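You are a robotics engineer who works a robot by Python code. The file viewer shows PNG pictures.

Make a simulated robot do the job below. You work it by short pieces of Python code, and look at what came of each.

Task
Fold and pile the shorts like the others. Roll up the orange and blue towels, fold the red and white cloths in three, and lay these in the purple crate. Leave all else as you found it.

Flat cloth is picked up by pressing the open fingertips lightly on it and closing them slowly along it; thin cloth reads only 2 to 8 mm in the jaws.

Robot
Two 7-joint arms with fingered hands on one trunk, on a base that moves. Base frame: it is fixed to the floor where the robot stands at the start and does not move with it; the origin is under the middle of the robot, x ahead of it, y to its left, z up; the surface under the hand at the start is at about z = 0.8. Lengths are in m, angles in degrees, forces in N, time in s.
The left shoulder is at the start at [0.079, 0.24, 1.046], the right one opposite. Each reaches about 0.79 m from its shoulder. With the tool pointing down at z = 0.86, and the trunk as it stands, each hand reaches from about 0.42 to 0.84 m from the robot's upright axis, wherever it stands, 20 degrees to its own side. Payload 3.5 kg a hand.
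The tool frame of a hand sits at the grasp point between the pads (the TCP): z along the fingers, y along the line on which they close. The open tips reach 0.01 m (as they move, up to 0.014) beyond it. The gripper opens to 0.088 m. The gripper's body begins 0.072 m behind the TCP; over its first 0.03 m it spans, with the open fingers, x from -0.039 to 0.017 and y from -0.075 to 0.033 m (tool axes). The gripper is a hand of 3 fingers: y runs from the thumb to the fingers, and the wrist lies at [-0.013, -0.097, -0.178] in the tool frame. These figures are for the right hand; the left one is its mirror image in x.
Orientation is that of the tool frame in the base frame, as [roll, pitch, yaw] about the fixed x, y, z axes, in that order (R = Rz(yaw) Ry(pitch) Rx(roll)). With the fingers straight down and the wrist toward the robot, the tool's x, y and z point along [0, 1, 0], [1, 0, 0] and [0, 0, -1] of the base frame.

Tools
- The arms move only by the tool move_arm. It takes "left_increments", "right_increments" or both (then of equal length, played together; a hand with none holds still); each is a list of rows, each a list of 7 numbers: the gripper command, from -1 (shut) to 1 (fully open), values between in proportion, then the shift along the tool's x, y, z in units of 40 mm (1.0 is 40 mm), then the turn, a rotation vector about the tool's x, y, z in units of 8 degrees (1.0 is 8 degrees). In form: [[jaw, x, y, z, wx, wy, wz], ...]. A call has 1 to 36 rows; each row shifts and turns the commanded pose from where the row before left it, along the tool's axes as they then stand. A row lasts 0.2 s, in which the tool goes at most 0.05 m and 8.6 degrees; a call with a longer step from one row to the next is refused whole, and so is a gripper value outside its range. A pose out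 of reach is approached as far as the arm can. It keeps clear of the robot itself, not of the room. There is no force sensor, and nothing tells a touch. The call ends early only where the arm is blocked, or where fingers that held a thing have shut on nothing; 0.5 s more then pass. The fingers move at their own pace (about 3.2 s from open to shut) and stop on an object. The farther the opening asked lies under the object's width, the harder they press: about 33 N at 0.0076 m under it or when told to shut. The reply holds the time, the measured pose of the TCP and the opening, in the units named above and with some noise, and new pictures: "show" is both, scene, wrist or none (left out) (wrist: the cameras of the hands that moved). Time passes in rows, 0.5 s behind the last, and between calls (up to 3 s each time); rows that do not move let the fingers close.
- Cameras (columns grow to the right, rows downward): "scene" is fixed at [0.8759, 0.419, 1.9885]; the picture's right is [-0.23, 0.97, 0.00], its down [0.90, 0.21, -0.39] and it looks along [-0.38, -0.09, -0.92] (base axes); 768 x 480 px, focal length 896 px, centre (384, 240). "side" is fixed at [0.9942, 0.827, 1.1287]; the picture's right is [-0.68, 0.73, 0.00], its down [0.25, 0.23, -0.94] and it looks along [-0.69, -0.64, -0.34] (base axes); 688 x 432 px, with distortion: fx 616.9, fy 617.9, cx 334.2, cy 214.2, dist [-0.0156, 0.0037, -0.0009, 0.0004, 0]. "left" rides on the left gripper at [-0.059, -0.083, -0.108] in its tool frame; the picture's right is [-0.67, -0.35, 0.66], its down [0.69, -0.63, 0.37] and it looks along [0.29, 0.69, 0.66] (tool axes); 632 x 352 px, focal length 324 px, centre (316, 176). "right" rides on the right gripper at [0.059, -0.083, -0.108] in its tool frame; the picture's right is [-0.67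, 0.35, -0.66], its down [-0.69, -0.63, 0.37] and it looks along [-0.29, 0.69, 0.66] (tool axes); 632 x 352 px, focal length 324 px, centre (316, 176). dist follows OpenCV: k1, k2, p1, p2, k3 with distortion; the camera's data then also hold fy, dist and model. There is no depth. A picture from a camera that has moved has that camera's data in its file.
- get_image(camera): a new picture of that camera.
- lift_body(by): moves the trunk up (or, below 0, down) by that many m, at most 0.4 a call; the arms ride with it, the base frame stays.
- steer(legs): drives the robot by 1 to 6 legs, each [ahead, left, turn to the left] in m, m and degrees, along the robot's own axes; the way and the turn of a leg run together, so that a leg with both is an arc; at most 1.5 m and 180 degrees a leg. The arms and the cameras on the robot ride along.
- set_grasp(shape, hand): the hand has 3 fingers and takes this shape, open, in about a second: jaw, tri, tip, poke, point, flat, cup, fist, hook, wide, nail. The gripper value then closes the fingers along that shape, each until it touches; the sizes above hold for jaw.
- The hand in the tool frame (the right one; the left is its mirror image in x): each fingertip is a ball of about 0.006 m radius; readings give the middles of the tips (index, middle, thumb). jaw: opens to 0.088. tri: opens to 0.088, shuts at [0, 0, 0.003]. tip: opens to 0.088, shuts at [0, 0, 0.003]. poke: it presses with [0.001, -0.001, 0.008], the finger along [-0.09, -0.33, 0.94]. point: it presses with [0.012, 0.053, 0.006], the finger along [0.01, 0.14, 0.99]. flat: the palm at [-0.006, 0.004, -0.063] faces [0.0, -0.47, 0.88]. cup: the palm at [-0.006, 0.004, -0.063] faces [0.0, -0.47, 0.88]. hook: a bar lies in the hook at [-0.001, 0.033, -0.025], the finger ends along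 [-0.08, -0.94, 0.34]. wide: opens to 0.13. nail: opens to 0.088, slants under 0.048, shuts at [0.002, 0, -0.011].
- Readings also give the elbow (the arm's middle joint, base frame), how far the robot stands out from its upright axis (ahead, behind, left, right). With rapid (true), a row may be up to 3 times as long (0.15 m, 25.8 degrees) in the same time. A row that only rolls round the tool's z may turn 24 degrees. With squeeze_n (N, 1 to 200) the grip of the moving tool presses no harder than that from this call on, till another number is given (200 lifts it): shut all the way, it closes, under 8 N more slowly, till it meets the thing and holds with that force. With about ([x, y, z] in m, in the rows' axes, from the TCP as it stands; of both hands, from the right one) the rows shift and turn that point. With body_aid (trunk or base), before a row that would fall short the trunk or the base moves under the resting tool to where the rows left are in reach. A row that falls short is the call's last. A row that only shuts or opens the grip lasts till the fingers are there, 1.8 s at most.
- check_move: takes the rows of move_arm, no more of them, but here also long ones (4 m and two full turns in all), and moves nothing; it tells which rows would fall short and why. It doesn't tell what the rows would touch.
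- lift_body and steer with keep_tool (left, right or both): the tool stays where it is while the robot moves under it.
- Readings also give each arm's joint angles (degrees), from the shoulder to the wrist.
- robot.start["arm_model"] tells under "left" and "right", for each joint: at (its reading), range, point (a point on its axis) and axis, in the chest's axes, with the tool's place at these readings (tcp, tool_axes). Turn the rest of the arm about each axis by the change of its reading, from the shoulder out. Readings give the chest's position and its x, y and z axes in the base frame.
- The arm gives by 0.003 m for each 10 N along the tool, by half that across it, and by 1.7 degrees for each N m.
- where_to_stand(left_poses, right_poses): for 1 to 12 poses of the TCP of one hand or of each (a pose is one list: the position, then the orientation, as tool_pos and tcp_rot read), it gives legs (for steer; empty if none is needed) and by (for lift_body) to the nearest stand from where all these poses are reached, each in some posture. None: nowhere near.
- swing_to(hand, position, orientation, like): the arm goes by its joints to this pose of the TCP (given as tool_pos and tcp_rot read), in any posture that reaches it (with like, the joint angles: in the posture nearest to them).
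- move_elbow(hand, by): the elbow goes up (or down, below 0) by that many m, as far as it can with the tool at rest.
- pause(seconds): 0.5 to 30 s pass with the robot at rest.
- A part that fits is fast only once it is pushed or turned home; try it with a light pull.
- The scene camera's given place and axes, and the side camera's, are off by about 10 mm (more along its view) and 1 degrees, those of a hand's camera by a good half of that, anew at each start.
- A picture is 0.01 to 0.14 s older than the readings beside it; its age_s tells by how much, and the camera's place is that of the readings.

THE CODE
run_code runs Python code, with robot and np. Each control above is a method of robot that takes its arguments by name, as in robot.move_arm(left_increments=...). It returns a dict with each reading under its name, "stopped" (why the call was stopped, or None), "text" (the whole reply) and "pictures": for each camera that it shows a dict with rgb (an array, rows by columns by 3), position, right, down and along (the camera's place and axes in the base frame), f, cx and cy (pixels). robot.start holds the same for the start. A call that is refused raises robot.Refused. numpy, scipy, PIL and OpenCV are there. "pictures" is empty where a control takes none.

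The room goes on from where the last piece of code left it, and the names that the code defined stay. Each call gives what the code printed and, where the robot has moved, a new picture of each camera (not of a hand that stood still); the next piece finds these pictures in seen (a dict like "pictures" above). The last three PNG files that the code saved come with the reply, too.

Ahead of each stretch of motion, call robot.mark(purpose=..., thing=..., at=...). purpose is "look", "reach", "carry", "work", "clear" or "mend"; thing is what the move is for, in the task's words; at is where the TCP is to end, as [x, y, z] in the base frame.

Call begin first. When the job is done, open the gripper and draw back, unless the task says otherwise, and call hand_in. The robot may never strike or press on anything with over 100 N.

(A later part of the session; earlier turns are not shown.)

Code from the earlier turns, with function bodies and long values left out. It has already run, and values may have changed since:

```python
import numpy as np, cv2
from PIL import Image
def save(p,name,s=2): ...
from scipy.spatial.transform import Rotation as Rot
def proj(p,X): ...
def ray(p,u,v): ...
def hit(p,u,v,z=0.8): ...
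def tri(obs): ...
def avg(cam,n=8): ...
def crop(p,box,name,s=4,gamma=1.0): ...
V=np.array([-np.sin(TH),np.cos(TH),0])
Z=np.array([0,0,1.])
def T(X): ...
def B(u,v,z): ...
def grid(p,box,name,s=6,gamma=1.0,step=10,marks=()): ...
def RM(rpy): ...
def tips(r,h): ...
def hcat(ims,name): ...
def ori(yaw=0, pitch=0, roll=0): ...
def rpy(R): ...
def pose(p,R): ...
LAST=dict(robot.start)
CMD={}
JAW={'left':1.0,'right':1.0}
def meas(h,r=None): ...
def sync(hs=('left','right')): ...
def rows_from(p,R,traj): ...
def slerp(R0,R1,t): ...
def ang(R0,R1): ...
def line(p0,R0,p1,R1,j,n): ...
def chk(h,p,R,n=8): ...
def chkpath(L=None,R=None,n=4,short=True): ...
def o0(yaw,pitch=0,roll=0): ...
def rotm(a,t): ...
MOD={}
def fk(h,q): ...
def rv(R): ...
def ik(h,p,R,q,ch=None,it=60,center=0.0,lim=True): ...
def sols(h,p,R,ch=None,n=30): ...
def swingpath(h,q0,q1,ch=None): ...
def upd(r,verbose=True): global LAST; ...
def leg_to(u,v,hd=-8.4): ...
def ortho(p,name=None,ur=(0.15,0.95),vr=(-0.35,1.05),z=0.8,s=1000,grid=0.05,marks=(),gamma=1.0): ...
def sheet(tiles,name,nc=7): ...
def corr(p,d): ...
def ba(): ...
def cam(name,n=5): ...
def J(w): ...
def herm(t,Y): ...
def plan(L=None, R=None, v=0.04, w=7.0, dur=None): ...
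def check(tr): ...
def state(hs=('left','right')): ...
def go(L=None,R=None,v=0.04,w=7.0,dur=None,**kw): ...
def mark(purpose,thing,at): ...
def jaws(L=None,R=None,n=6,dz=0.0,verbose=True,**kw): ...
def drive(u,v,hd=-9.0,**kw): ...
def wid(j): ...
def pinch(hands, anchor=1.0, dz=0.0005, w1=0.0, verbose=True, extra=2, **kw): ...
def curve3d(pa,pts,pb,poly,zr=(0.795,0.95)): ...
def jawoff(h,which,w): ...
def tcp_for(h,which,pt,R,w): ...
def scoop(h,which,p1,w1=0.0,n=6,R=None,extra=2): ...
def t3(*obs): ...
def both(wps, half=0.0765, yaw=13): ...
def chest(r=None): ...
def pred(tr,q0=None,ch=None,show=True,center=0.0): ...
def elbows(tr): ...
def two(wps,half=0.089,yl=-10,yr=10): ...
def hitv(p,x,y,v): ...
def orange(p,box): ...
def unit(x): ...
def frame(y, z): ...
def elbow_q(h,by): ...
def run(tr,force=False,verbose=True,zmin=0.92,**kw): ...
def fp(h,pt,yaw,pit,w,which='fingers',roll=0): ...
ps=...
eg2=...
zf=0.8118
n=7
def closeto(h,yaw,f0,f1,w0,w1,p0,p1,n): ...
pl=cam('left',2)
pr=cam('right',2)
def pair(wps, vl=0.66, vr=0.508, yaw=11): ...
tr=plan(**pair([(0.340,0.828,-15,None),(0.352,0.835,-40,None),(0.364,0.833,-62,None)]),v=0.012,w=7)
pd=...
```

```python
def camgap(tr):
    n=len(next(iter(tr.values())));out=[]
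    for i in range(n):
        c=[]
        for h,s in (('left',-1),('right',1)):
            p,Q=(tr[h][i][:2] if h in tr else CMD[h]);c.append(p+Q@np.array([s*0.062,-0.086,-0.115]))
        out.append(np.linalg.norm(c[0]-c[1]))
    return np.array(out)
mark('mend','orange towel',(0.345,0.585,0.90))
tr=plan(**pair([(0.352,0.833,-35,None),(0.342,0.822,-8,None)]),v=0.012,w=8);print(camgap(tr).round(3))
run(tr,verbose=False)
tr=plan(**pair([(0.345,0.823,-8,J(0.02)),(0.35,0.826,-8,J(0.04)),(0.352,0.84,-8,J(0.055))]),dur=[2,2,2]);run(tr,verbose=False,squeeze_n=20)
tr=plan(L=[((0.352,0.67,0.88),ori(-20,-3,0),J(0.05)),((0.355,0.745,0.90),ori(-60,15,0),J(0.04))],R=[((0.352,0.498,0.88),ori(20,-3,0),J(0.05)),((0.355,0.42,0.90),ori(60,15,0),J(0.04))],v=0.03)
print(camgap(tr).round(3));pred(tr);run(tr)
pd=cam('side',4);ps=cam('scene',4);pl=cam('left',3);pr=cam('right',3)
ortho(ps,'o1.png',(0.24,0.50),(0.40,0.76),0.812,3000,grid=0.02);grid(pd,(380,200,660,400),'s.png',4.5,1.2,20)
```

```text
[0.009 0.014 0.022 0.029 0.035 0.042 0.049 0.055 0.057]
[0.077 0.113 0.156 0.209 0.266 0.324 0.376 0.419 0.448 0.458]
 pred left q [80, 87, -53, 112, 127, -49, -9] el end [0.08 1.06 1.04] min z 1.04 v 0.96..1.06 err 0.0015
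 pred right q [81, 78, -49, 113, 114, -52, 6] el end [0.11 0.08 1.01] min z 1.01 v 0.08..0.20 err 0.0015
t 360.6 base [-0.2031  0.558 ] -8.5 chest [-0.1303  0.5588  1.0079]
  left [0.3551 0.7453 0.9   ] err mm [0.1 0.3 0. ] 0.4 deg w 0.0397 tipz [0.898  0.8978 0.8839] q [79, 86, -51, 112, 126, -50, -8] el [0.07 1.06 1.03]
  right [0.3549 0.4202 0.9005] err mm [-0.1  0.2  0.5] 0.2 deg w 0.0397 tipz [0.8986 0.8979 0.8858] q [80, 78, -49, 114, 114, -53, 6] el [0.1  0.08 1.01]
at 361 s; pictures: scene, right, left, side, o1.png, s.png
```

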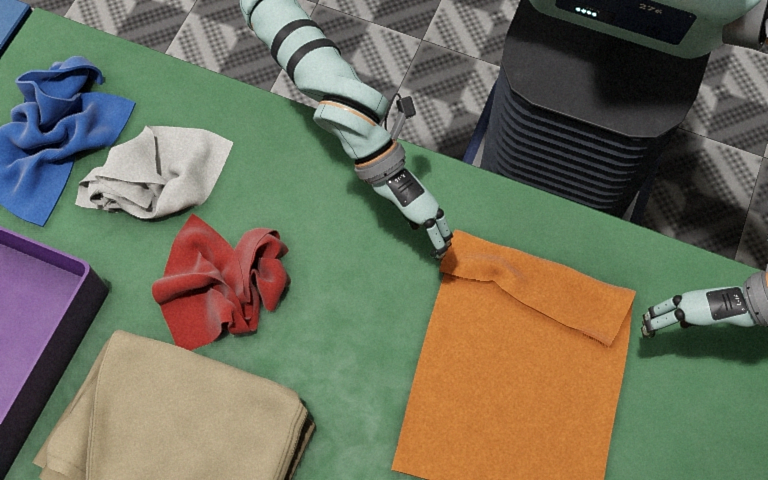

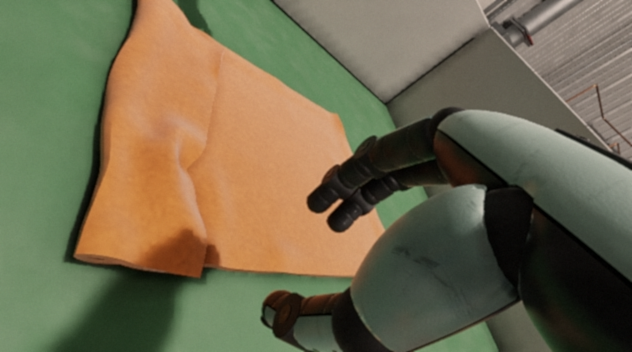

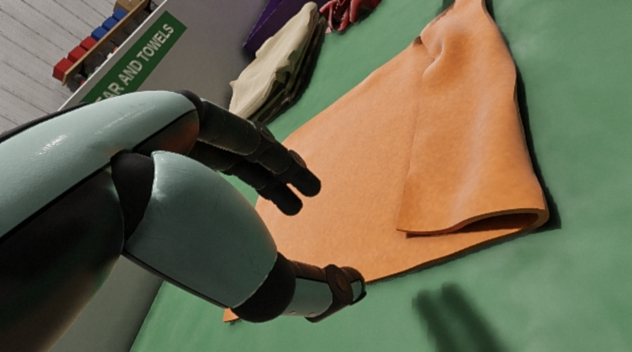

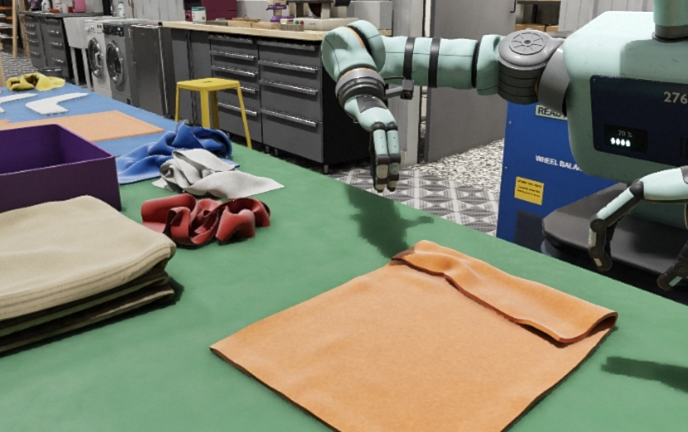

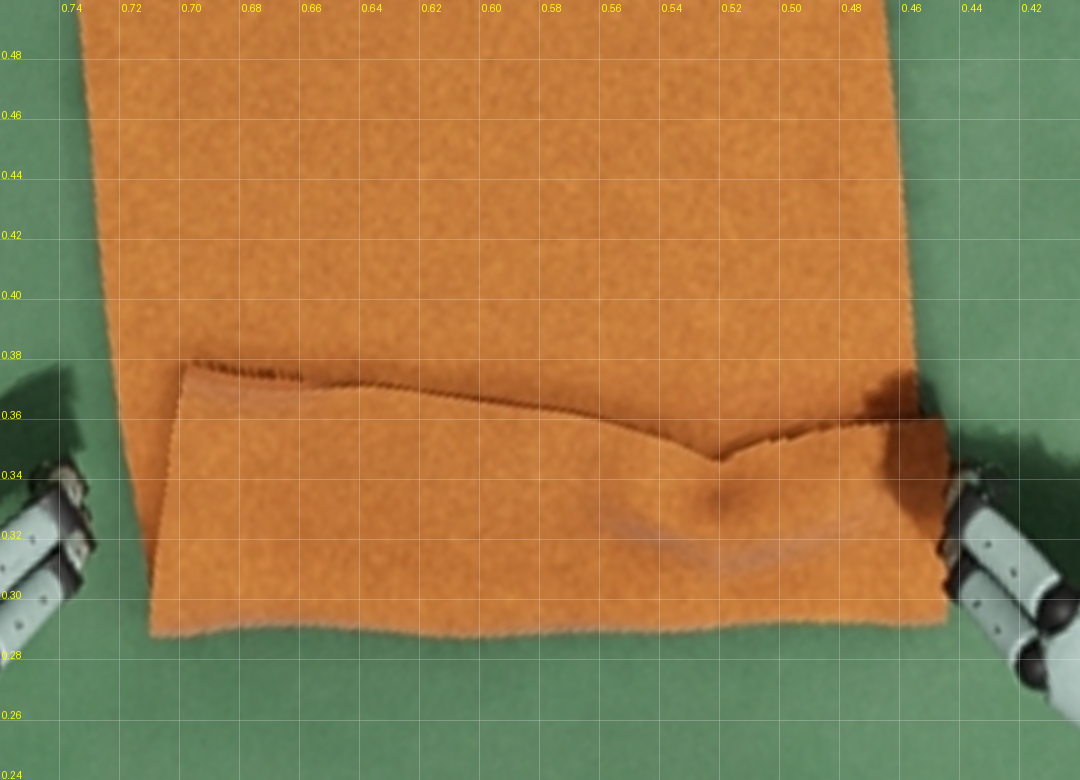

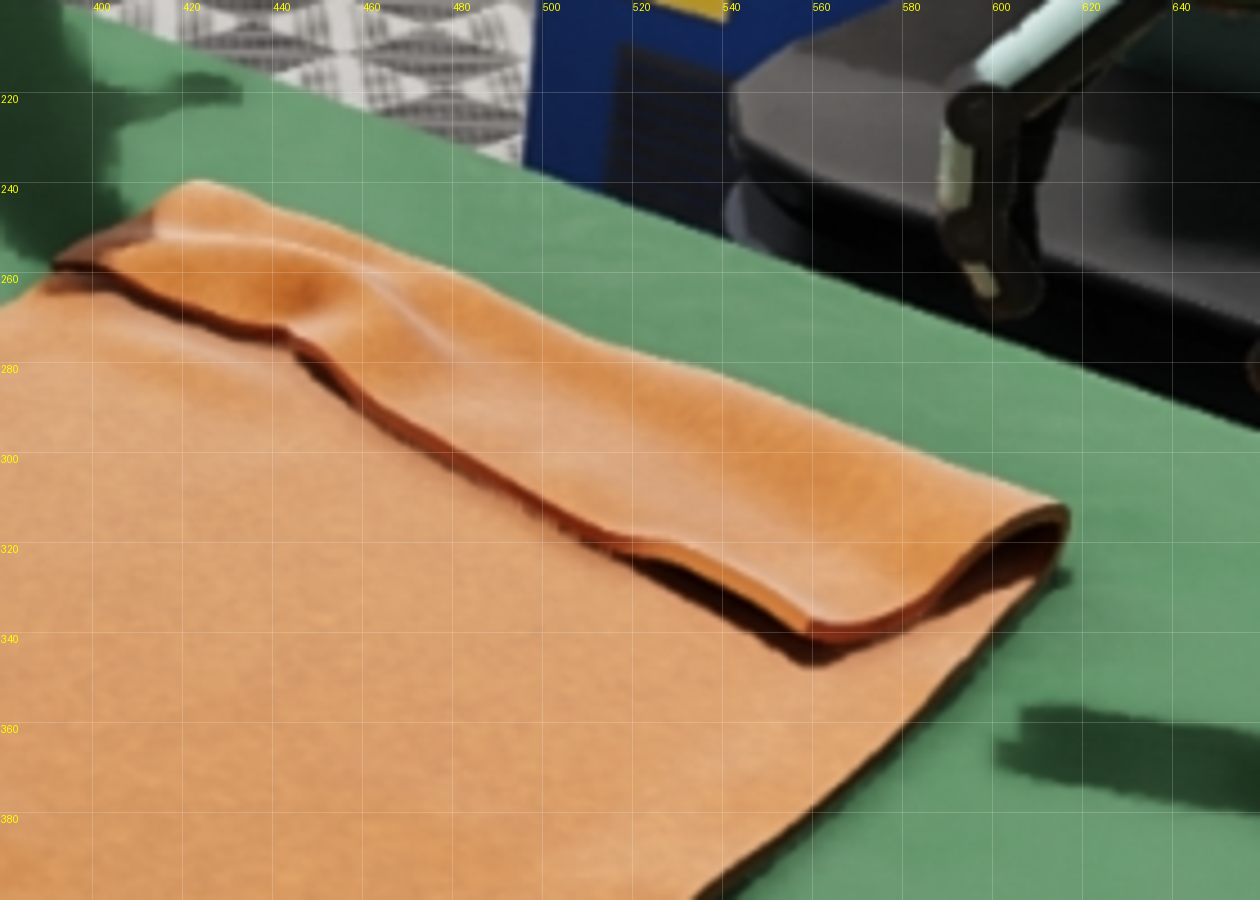

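```python
for h in ('left','right'):
    q=np.array(LAST[h+'_joint angles']);x,Q,pts,axs=fk(h,q)
    for i in (3,4,5,6): print(h,i+1,'pt',(Q.T@(pts[i]-x)).round(3),'ax',(Q.T@axs[i]).round(2))
    print('angles between axes',[round(float(np.degrees(np.arccos(axs[i]@axs[i+1]))),1) for i in range(6)])
SG={'left':-1,'right':1}
def spin_ori(h,phi,alpha=35,beta=0,yawax=0):
    # hand axis points inward and down by alpha; beta cones it round the roll's axis; phi = total turn about the roll's axis (0: thumb under)
    s=SG[h];R0=ori(90*s,61.4-alpha,0);a=unit(R0@np.array([0,0.097,0.178]))
    R=Rot.from_rotvec(a*s*np.radians(phi-beta)).as_matrix()@R0
    R=Rot.from_rotvec(V*np.radians(beta)).as_matrix()@R
    return Rot.from_rotvec(Z*np.radians(yawax)).as_matrix()@R
BODY=np.array([[0.005,0.006,0.003,0.006],[-0.009,0.006,0.003,0.006],[0,-0.007,0.003,0.006],[0.01,0.022,-0.012,0.009],[-0.014,0.022,-0.012,0.009],[0.01,0.033,-0.035,0.01],[-0.014,0.033,-0.035,0.01],
 [0.01,0.022,-0.075,0.012],[-0.016,0.022,-0.075,0.012],[0,-0.022,-0.012,0.009],[0,-0.033,-0.045,0.013],[0,-0.035,-0.075,0.02],[-0.01,-0.065,-0.12,0.043],[0.062,-0.086,-0.115,0.028],[-0.013,-0.097,-0.178,0.058]])
def lowest(h,p,Q):
    b=BODY.copy();b[:,0]*=SG[h];z=(p+b[:,:3]@Q.T)[:,2]-b[:,3];return z.min(),int(z.argmin())
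for al in (25,35,45):
    print(al,[ (ph,)+tuple(np.round(lowest('right',np.zeros(3),spin_ori('right',ph,al)),3)) for ph in range(-180,180,45)])
```

```text
left 4 pt [-0.086 -0.361 -0.232] ax [ 0.12 -0.24  0.96]
left 5 pt [-0.036 -0.281 -0.218] ax [-0.25 -0.95 -0.21]
left 6 pt [ 0.013 -0.097 -0.178] ax [-0.86 -0.2  -0.48]
left 7 pt [ 0.013 -0.064 -0.134] ax [-0.  -0.6 -0.8]
angles between axes [90.0, 90.0, 90.0, 90.0, 60.0, 60.0]
right 4 pt [ 0.043 -0.376 -0.215] ax [ 0.08  0.15 -0.99]
right 5 pt [ 0.005 -0.289 -0.205] ax [-0.09  0.99  0.14]
right 6 pt [-0.013 -0.097 -0.178] ax [-0.86  0.38  0.34]
right 7 pt [-0.013 -0.064 -0.134] ax [0.  0.6 0.8]
angles between axes [90.0, 90.0, 90.0, 90.0, 60.0, 60.0]
25 [(-180, np.float64(-0.045), np.float64(6.0)), (-135, np.float64(-0.039), np.float64(5.0)), (-90, np.float64(-0.024), np.float64(13.0)), (-45, np.float64(-0.021), np.float64(13.0)), (0, np.float64(-0.013), np.float64(2.0)), (45, np.float64(-0.012), np.float64(1.0)), (90, np.float64(-0.022), np.float64(4.0)), (135, np.float64(-0.042), np.float64(6.0))]
35 [(-180, np.float64(-0.039), np.float64(5.0)), (-135, np.float64(-0.034), np.float64(5.0)), (-90, np.float64(-0.017), np.float64(3.0)), (-45, np.float64(-0.01), np.float64(2.0)), (0, np.float64(-0.012), np.float64(2.0)), (45, np.float64(-0.012), np.float64(1.0)), (90, np.float64(-0.02), np.float64(4.0)), (135, np.float64(-0.036), np.float64(6.0))]
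45 [(-180, np.float64(-0.032), np.float64(5.0)), (-135, np.float64(-0.027), np.float64(5.0)), (-90, np.float64(-0.016), np.float64(3.0)), (-45, np.float64(-0.01), np.float64(0.0)), (0, np.float64(-0.011), np.float64(2.0)), (45, np.float64(-0.012), np.float64(1.0)), (90, np.float64(-0.019), np.float64(4.0)), (135, np.float64(-0.029), np.float64(6.0))]
at 361 s; pictures: none, as the robot has not moved
```

```python
def elb_sols(h,p,R,q,ch):
    q,e,el,m=ik(h,p,R,q,ch,it=100,lim=False)
    if e>2e-3: return []
    out=[(T(el),q)]
    for s in (1,-1):
        qq=q.copy();prev=None
        for k in range(60):
            x,Q,pts,axs=fk(h,qq);n=np.linalg.svd(np.r_[np.cross(axs,x-pts).T,axs.T])[2][-1]
            if prev is None:n=n*s
            elif n@prev<0:n=-n
            prev=n;qq,e,el,m=ik(h,p,R,qq+n*5,ch,lim=False)
            rg=MOD[h][5]
            if e>2e-3 or (qq[:6]<rg[:6,0]).any() or (qq[:6]>rg[:6,1]).any():break
            out.append((T(el),qq))
    return out
h='right';ch=chest()
for al,be,ya in [(35,0,0),(35,-50,0),(35,50,0),(20,0,0),(50,0,0),(35,0,-20),(35,0,20)]:
    S=elb_sols(h,B(0.40,0.465,0.84),spin_ori(h,0,al,be,ya),LAST[h+'_joint angles'],ch)
    S=[s for s in S if s[0][2]>0.92];S.sort(key=lambda s:s[0][2])
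    print(al,be,ya)
    for s in S[::max(1,len(S)//4)]+S[-1:]: print('    el',s[0].round(2),s[1].round().astype(int))
```

```text
35 0 0
    el [0.17 0.15 0.92] [ 75  53 -43  80 146 -74 -43]
    el [0.17 0.15 0.94] [ 78  56 -49  80 151 -70 -47]
    el [0.17 0.15 0.95] [ 81  58 -56  80 155 -67 -51]
    el [0.17 0.14 0.97] [ 85  59 -62  80 160 -65 -55]
    el [0.17 0.14 0.98] [ 86  60 -65  80 162 -63 -57]
35 -50 0
    el [0.11 0.1  0.92] [ 64  65 -48 104 125 -22 -46]
    el [0.12 0.09 0.94] [ 68  68 -54 104 134 -18 -55]
    el [0.12 0.09 0.95] [ 72  69 -59 104 144 -16 -64]
    el [0.12 0.09 0.97] [ 75  71 -63 105 154 -14 -73]
    el [0.12 0.09 0.97] [ 77  71 -66 105 161 -13 -80]
35 50 0
    el [0.22 0.26 0.94] [  88   34  -47   34  187 -129  -44]
    el [0.22 0.26 0.94] [  88   34  -47   34  187 -129  -44]
20 0 0
50 0 0
    el [0.18 0.18 0.93] [ 78  48 -39  81 132 -88 -24]
    el [0.18 0.16 0.96] [ 84  54 -51  81 138 -78 -31]
    el [0.18 0.16 0.99] [ 91  58 -65  81 145 -70 -38]
    el [0.19 0.16 1.02] [ 99  60 -78  81 153 -64 -45]
    el [0.19 0.17 1.05] [107  61 -90  82 163 -59 -53]
    el [0.19 0.17 1.05] [107  61 -90  82 163 -59 -53]
35 0 -20
    el [0.14 0.12 0.92] [ 69  60 -42  97 120 -49 -24]
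    el [0.14 0.11 0.96] [ 76  65 -54  98 128 -41 -31]
    el [0.15 0.11 0.99] [ 83  68 -65  98 137 -34 -39]
    el [0.15 0.11 1.01] [ 91  70 -76  98 147 -29 -49]
    el [0.15 0.12 1.03] [ 98  70 -86  98 159 -26 -59]
    el [0.15 0.12 1.04] [ 99  71 -88  98 162 -26 -62]
35 0 20
    el [0.2  0.22 0.92] [  81   40  -37   58  159 -110  -43]
    el [0.2  0.21 0.93] [  82   41  -40   58  161 -108  -45]
    el [0.2  0.21 0.93] [  83   43  -44   58  163 -106  -47]
    el [0.2  0.21 0.94] [  84   44  -47   58  165 -105  -49]
    el [0.2  0.21 0.94] [  84   44  -47   58  165 -105  -49]
at 361 s; pictures: none, as the robot has not moved
```

```python
pol=proj(ps,np.array([B(u,v,0.812) for u,v in [(0.379,0.699),(0.36,0.700),(0.33,0.705),(0.31,0.708),(0.288,0.71)]]))
t3((ps,*pol[0]),(pl,398,229),(pd,560,339))
curve3d(pd,[(570,341),(580,337),(590,328),(600,319),(612,313)],ps,pol,zr=(0.8,0.84))
pol=proj(ps,np.array([B(u,v,0.812) for u,v in [(0.360,0.445),(0.33,0.444),(0.292,0.444)]]))
t3((ps,*pol[0]),(pr,200,277),(pd,391,258))
curve3d(pr,[(180,274),(150,270),(120,265),(90,261)],ps,pol,zr=(0.8,0.84))
grid(pl,(360,160,580,270),'l.png',6,1.3,10);grid(pr,(50,200,270,310),'r.png',6,1.3,10)
```

```text
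[0.3782 0.6978 0.8138] [[-0.4, -1.2], [-1.2, 2.0], [-0.4, 0.2]]
(570, 341) [0.3629 0.7003 0.807 ] 0.1
(580, 337) [0.348  0.7021 0.8065] 0.2
(590, 328) [0.3345 0.7042 0.8125] 0.2
(600, 319) [0.3199 0.7058 0.818 ] 0.3
(612, 313) [0.301 0.708 0.819] 0.2
[0.36   0.4449 0.8086] [[-0.2, 0.9], [-2.2, -0.6], [-0.3, -0.8]]
(180, 274) [0.3483 0.4445 0.8095] 0.1
(150, 270) [0.3308 0.444  0.8105] 0.1
(120, 265) [0.3154 0.444  0.8115] 0.1
(90, 261) [0.3022 0.4441 0.811 ] 0.2
at 361 s; pictures: l.png, r.png
```

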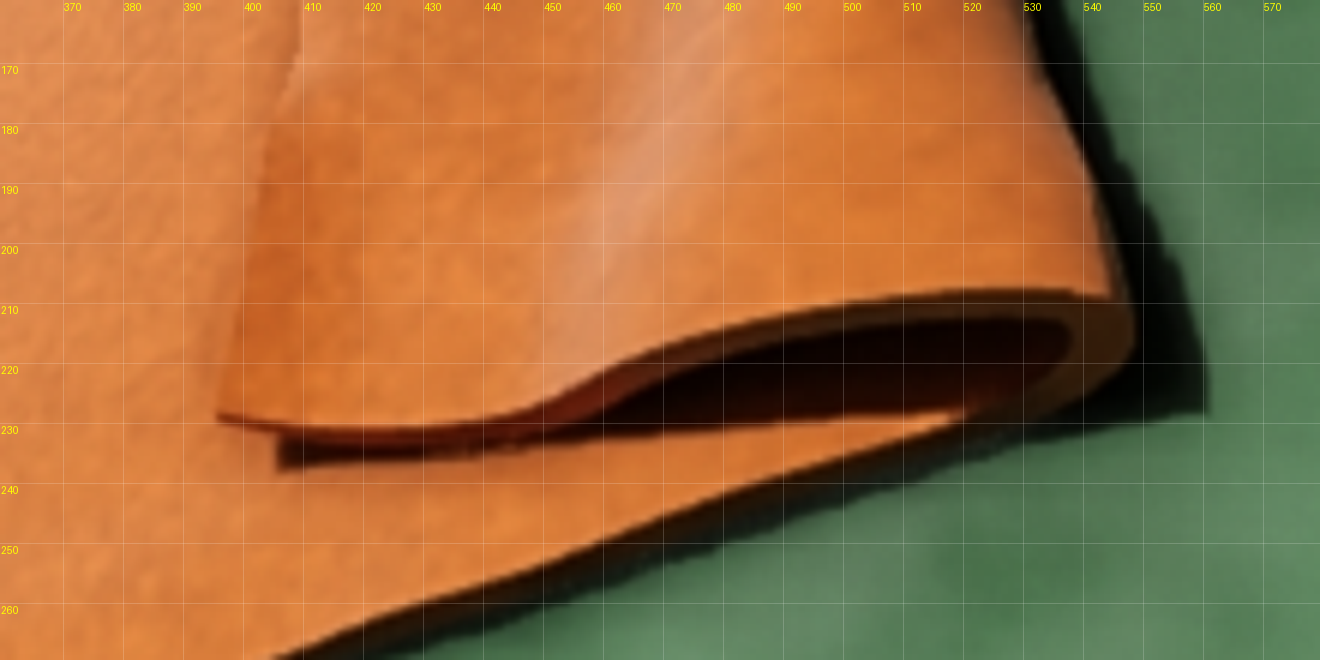

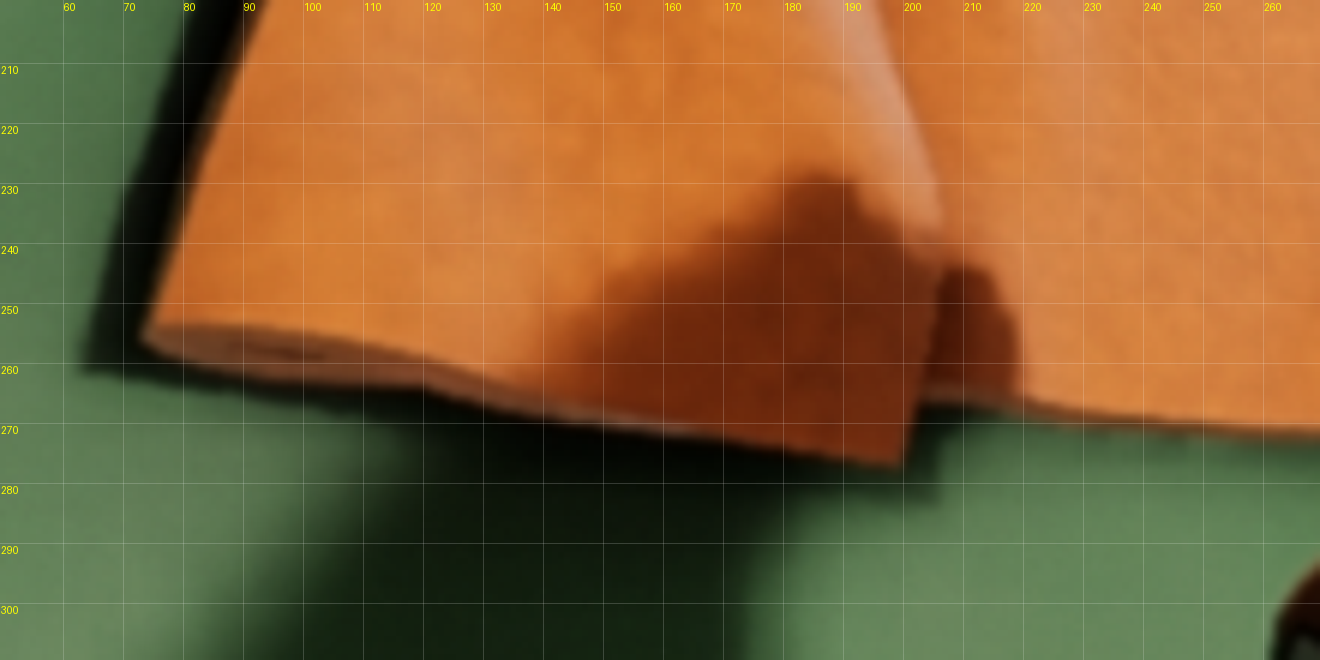

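```python
mark('reach','orange towel',(0.363,0.682,0.817))
def th(h,pt,w,pit=21.4,yaw=75): return fp(h,pt,SG[h]*yaw,pit,w,'thumb')
tr=plan(L=[th('left',(0.312,0.735,0.83),0.04),th('left',(0.312,0.722,0.8113),0.04),th('left',(0.316,0.694,0.8113),0.04),th('left',(0.360,0.690,0.812),0.04)],
        R=[th('right',(0.338,0.415,0.85),0.035),th('right',(0.340,0.425,0.82),0.035),th('right',(0.341,0.430,0.8085),0.035),th('right',(0.342,0.434,0.8078),0.035)],v=[0.03,0.012,0.012,0.014])
print(check(tr),len(tr['left']));pred(tr)
if run(tr):
    pd=cam('side',2);pl=cam('left',2);pr=cam('right',2);grid(pd,(360,180,688,400),'s.png',4,1.2,20)
```

```text
every row is in reach 13
 pred left q [73, 68, -52, 102, 130, -47, -31] el end [0.13 1.02 0.96] min z 0.96 v 1.02..1.06 err 0.0008
 pred right q [67, 67, -46, 107, 122, -49, -24] el end [0.12 0.1  0.94] min z 0.94 v 0.08..0.10 err 0.0008
t 363.6 base [-0.2031  0.5579] -8.5 chest [-0.1306  0.5585  1.0087]
  left [0.3656 0.667  0.8244] err mm [-0.4 -0.5  0.6] 0.3 deg w 0.0397 tipz [0.8252 0.825  0.8056] q [73, 68, -52, 103, 129, -48, -30] el [0.12 1.02 0.96]
  right [0.3469 0.4538 0.8191] err mm [-0.5 -0.5  0.4] 0.1 deg w 0.0352 tipz [0.8188 0.8188 0.8025] q [67, 67, -46, 108, 122, -48, -24] el [0.11 0.09 0.94]
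at 364 s; pictures: scene, right, left, side, s.png
```

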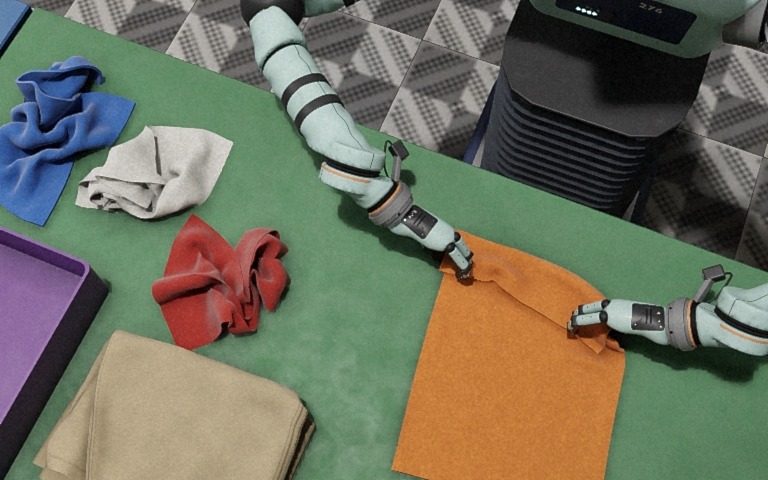

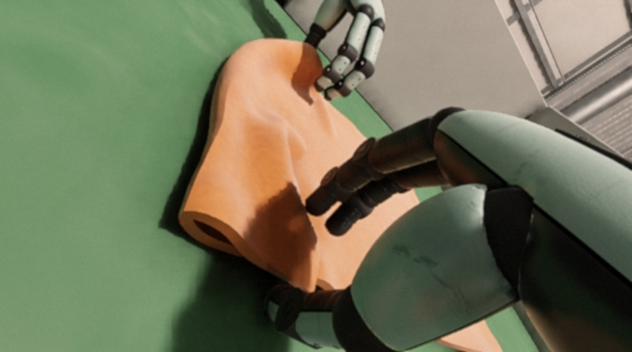

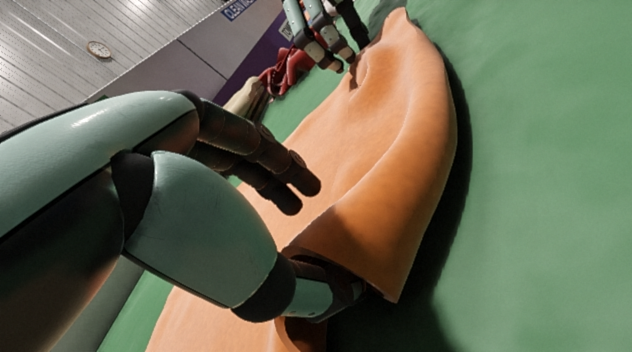

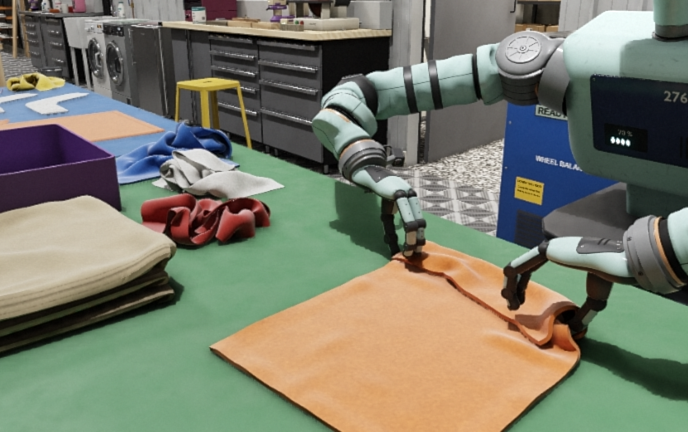

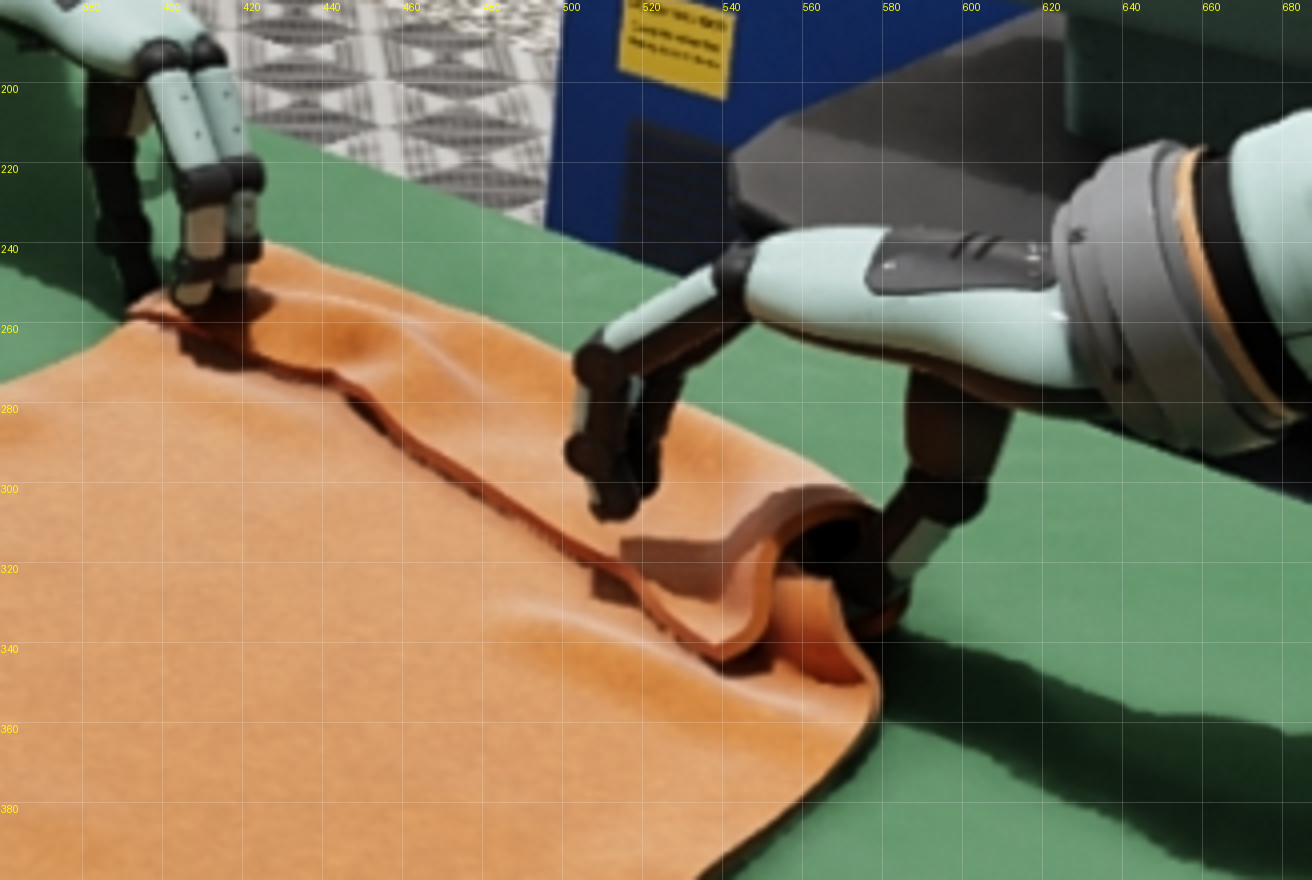

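```python
a=scoop('right','thumb',(0.340,0.444,0.8085),0.026,n=3,extra=0)
sv=(dict(CMD),dict(JAW));CMD['right']=a[-1][:2];JAW['right']=a[-1][2]
a+=scoop('right','thumb',(0.339,0.458,0.8145),0.0,n=6,extra=2);CMD.update(sv[0]);JAW.update(sv[1])
b=scoop('left','thumb',(0.371,0.691,0.824),0.0,n=9,extra=2)
run({'left':b,'right':a},squeeze_n=25)
pd=cam('side',2);pl=cam('left',2);pr=cam('right',2);grid(pd,(360,180,688,400),'s.png',4,1.2,20)
hcat([Image.fromarray(pl['rgb'][120:352,200:480].astype(np.uint8)).resize((840,696)),Image.fromarray(pr['rgb'][120:352,160:440].astype(np.uint8)).resize((840,696))],'w.png')
```

```text
t 366.3 base [-0.2031  0.5579] -8.5 chest [-0.1304  0.5586  1.0086]
  left [0.3718 0.686  0.8291] err mm [-0.4 -0.5  0.6] 0.4 deg w 0.0 tipz [0.8205 0.821  0.815 ] q [71, 69, -49, 101, 133, -51, -33] el [0.12 1.02 0.96]
  right [0.3401 0.463  0.819 ] err mm [-0.1  0.4 -0. ] 0.1 deg w 0.0042 tipz [0.8129 0.8135 0.8132] q [67, 67, -47, 109, 119, -47, -22] el [0.12 0.1  0.94]
at 367 s; pictures: scene, right, left, side, s.png, w.png
```

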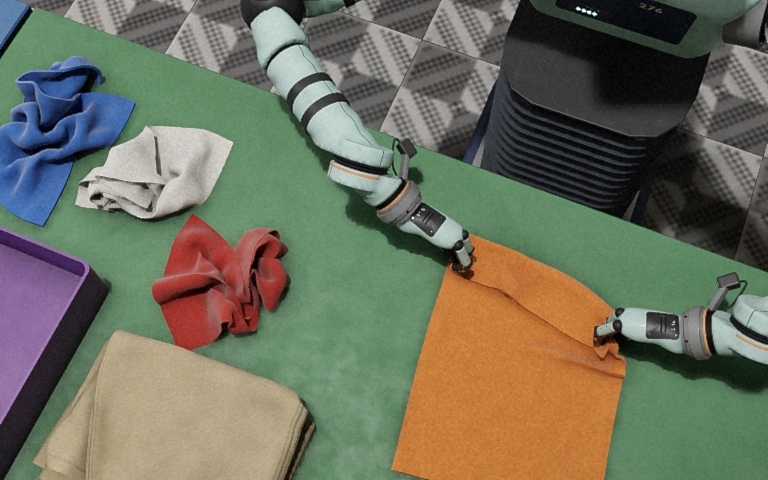

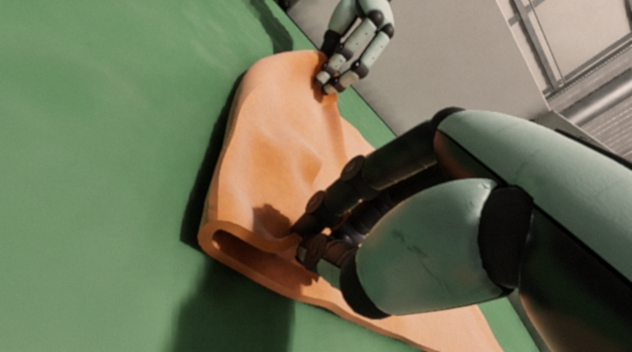

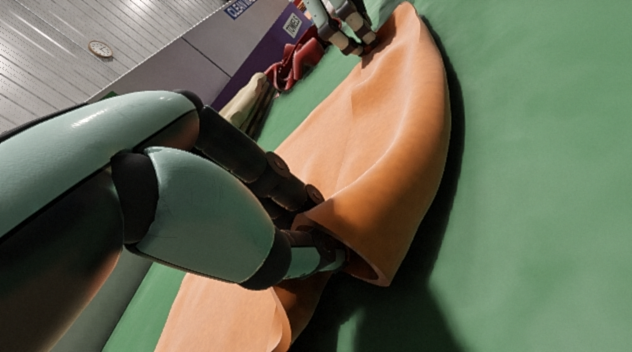

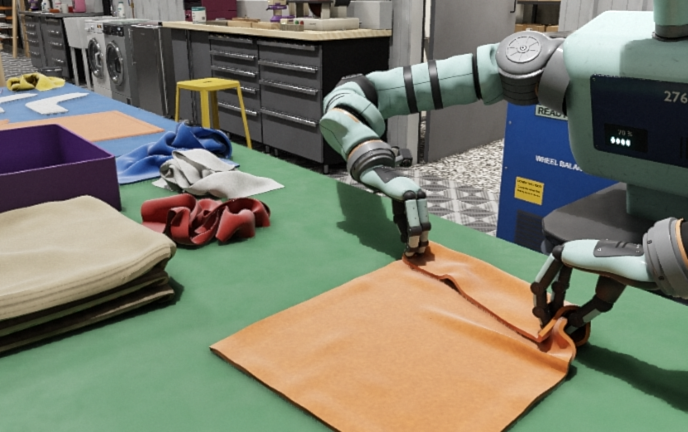

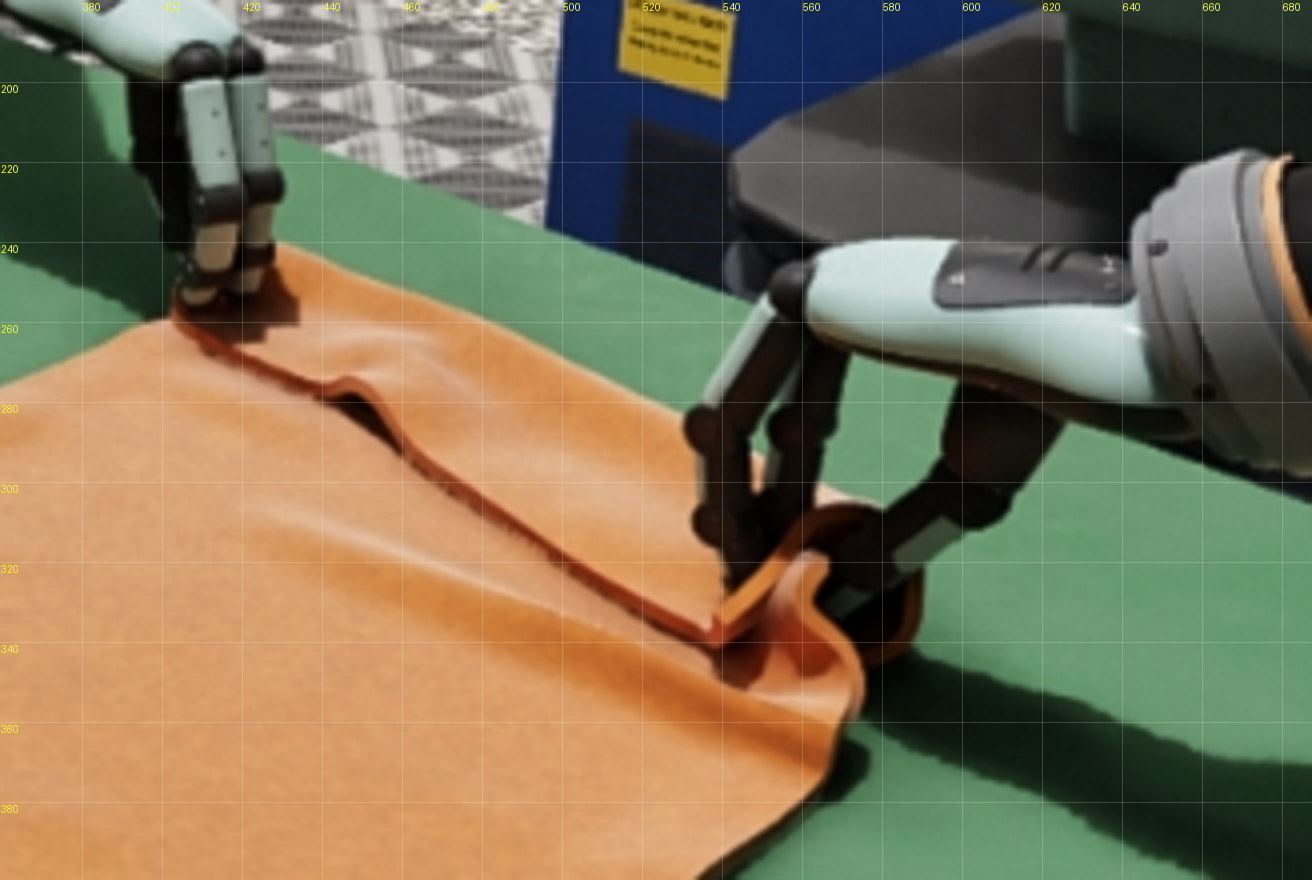

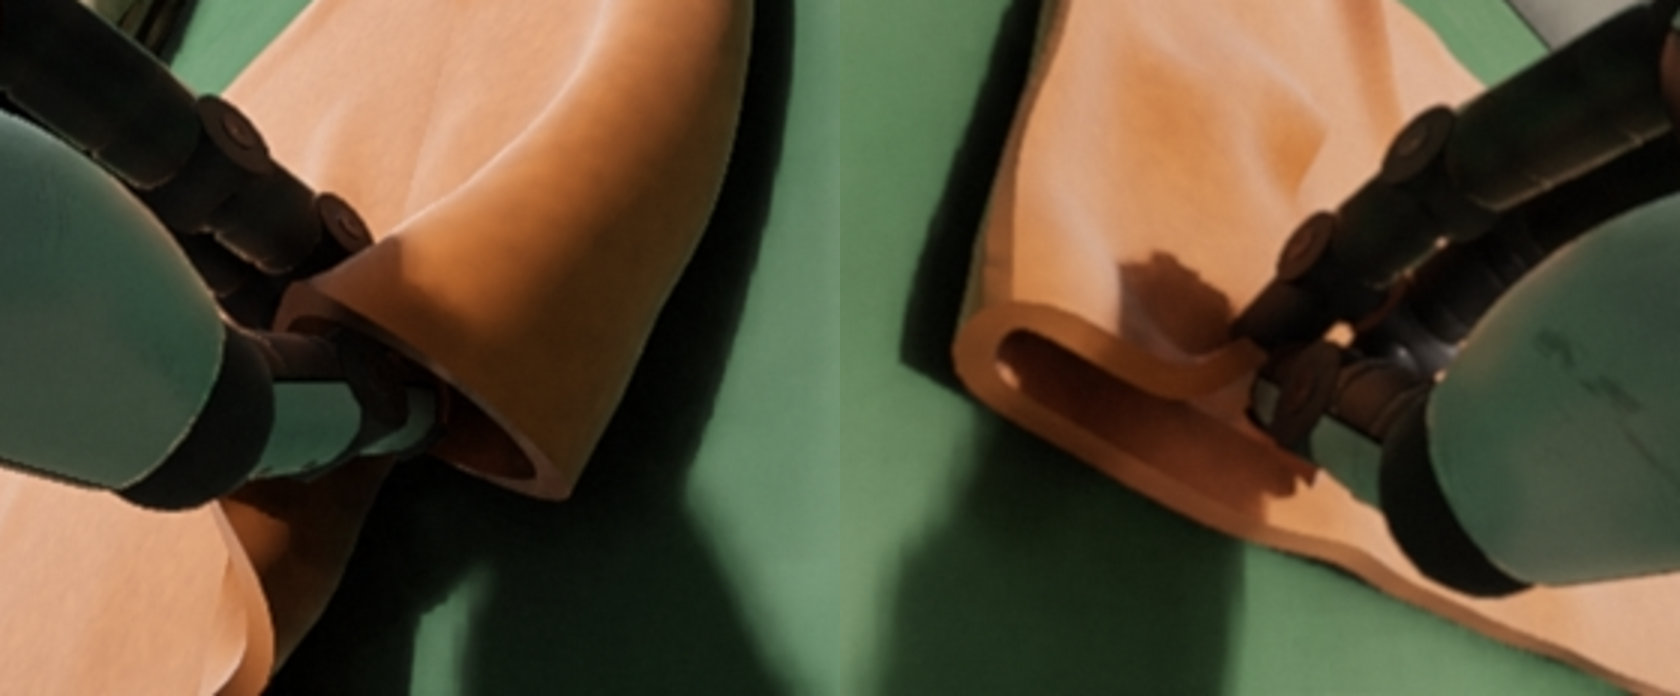

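```python
mark('work','orange towel',(0.30,0.575,0.88))
tr=plan(L=[((0.352,0.688,0.855),None,-1),((0.302,0.691,0.88),None,-1)],R=[((0.332,0.463,0.85),None,-1),((0.305,0.462,0.875),None,-1)],v=0.015)
pred(tr);run(tr)
pd=cam('side',2);ps=cam('scene',2);pl=cam('left',2);pr=cam('right',2);grid(pd,(360,140,688,400),'s.png',4,1.2,20)
hcat([Image.fromarray(pl['rgb'][120:352,200:480].astype(np.uint8)).resize((840,696)),Image.fromarray(pr['rgb'][120:352,160:440].astype(np.uint8)).resize((840,696))],'w.png')
```

```text
pred left q [70, 82, -46, 118, 133, -45, -25] el end [0.08 1.05 1.  ] min z 0.96 v 1.02..1.05 err 0.0007
 pred right q [72, 74, -45, 118, 120, -47, -12] el end [0.11 0.08 0.98] min z 0.94 v 0.08..0.10 err 0.0007
t 368.7 base [-0.2031  0.5579] -8.5 chest [-0.1306  0.5586  1.0085]
  left [0.3015 0.6907 0.8802] err mm [-0.5 -0.3  0.2] 0.6 deg w 0.0 tipz [0.8717 0.8718 0.866 ] q [72, 82, -47, 118, 134, -46, -25] el [0.08 1.06 1.01]
  right [0.3044 0.4626 0.875 ] err mm [-0.6  0.6  0. ] 0.2 deg w 0.0 tipz [0.8675 0.8674 0.8705] q [71, 75, -45, 119, 120, -47, -12] el [0.1  0.08 0.98]
at 369 s; pictures: scene, right, left, side, s.png, w.png
```

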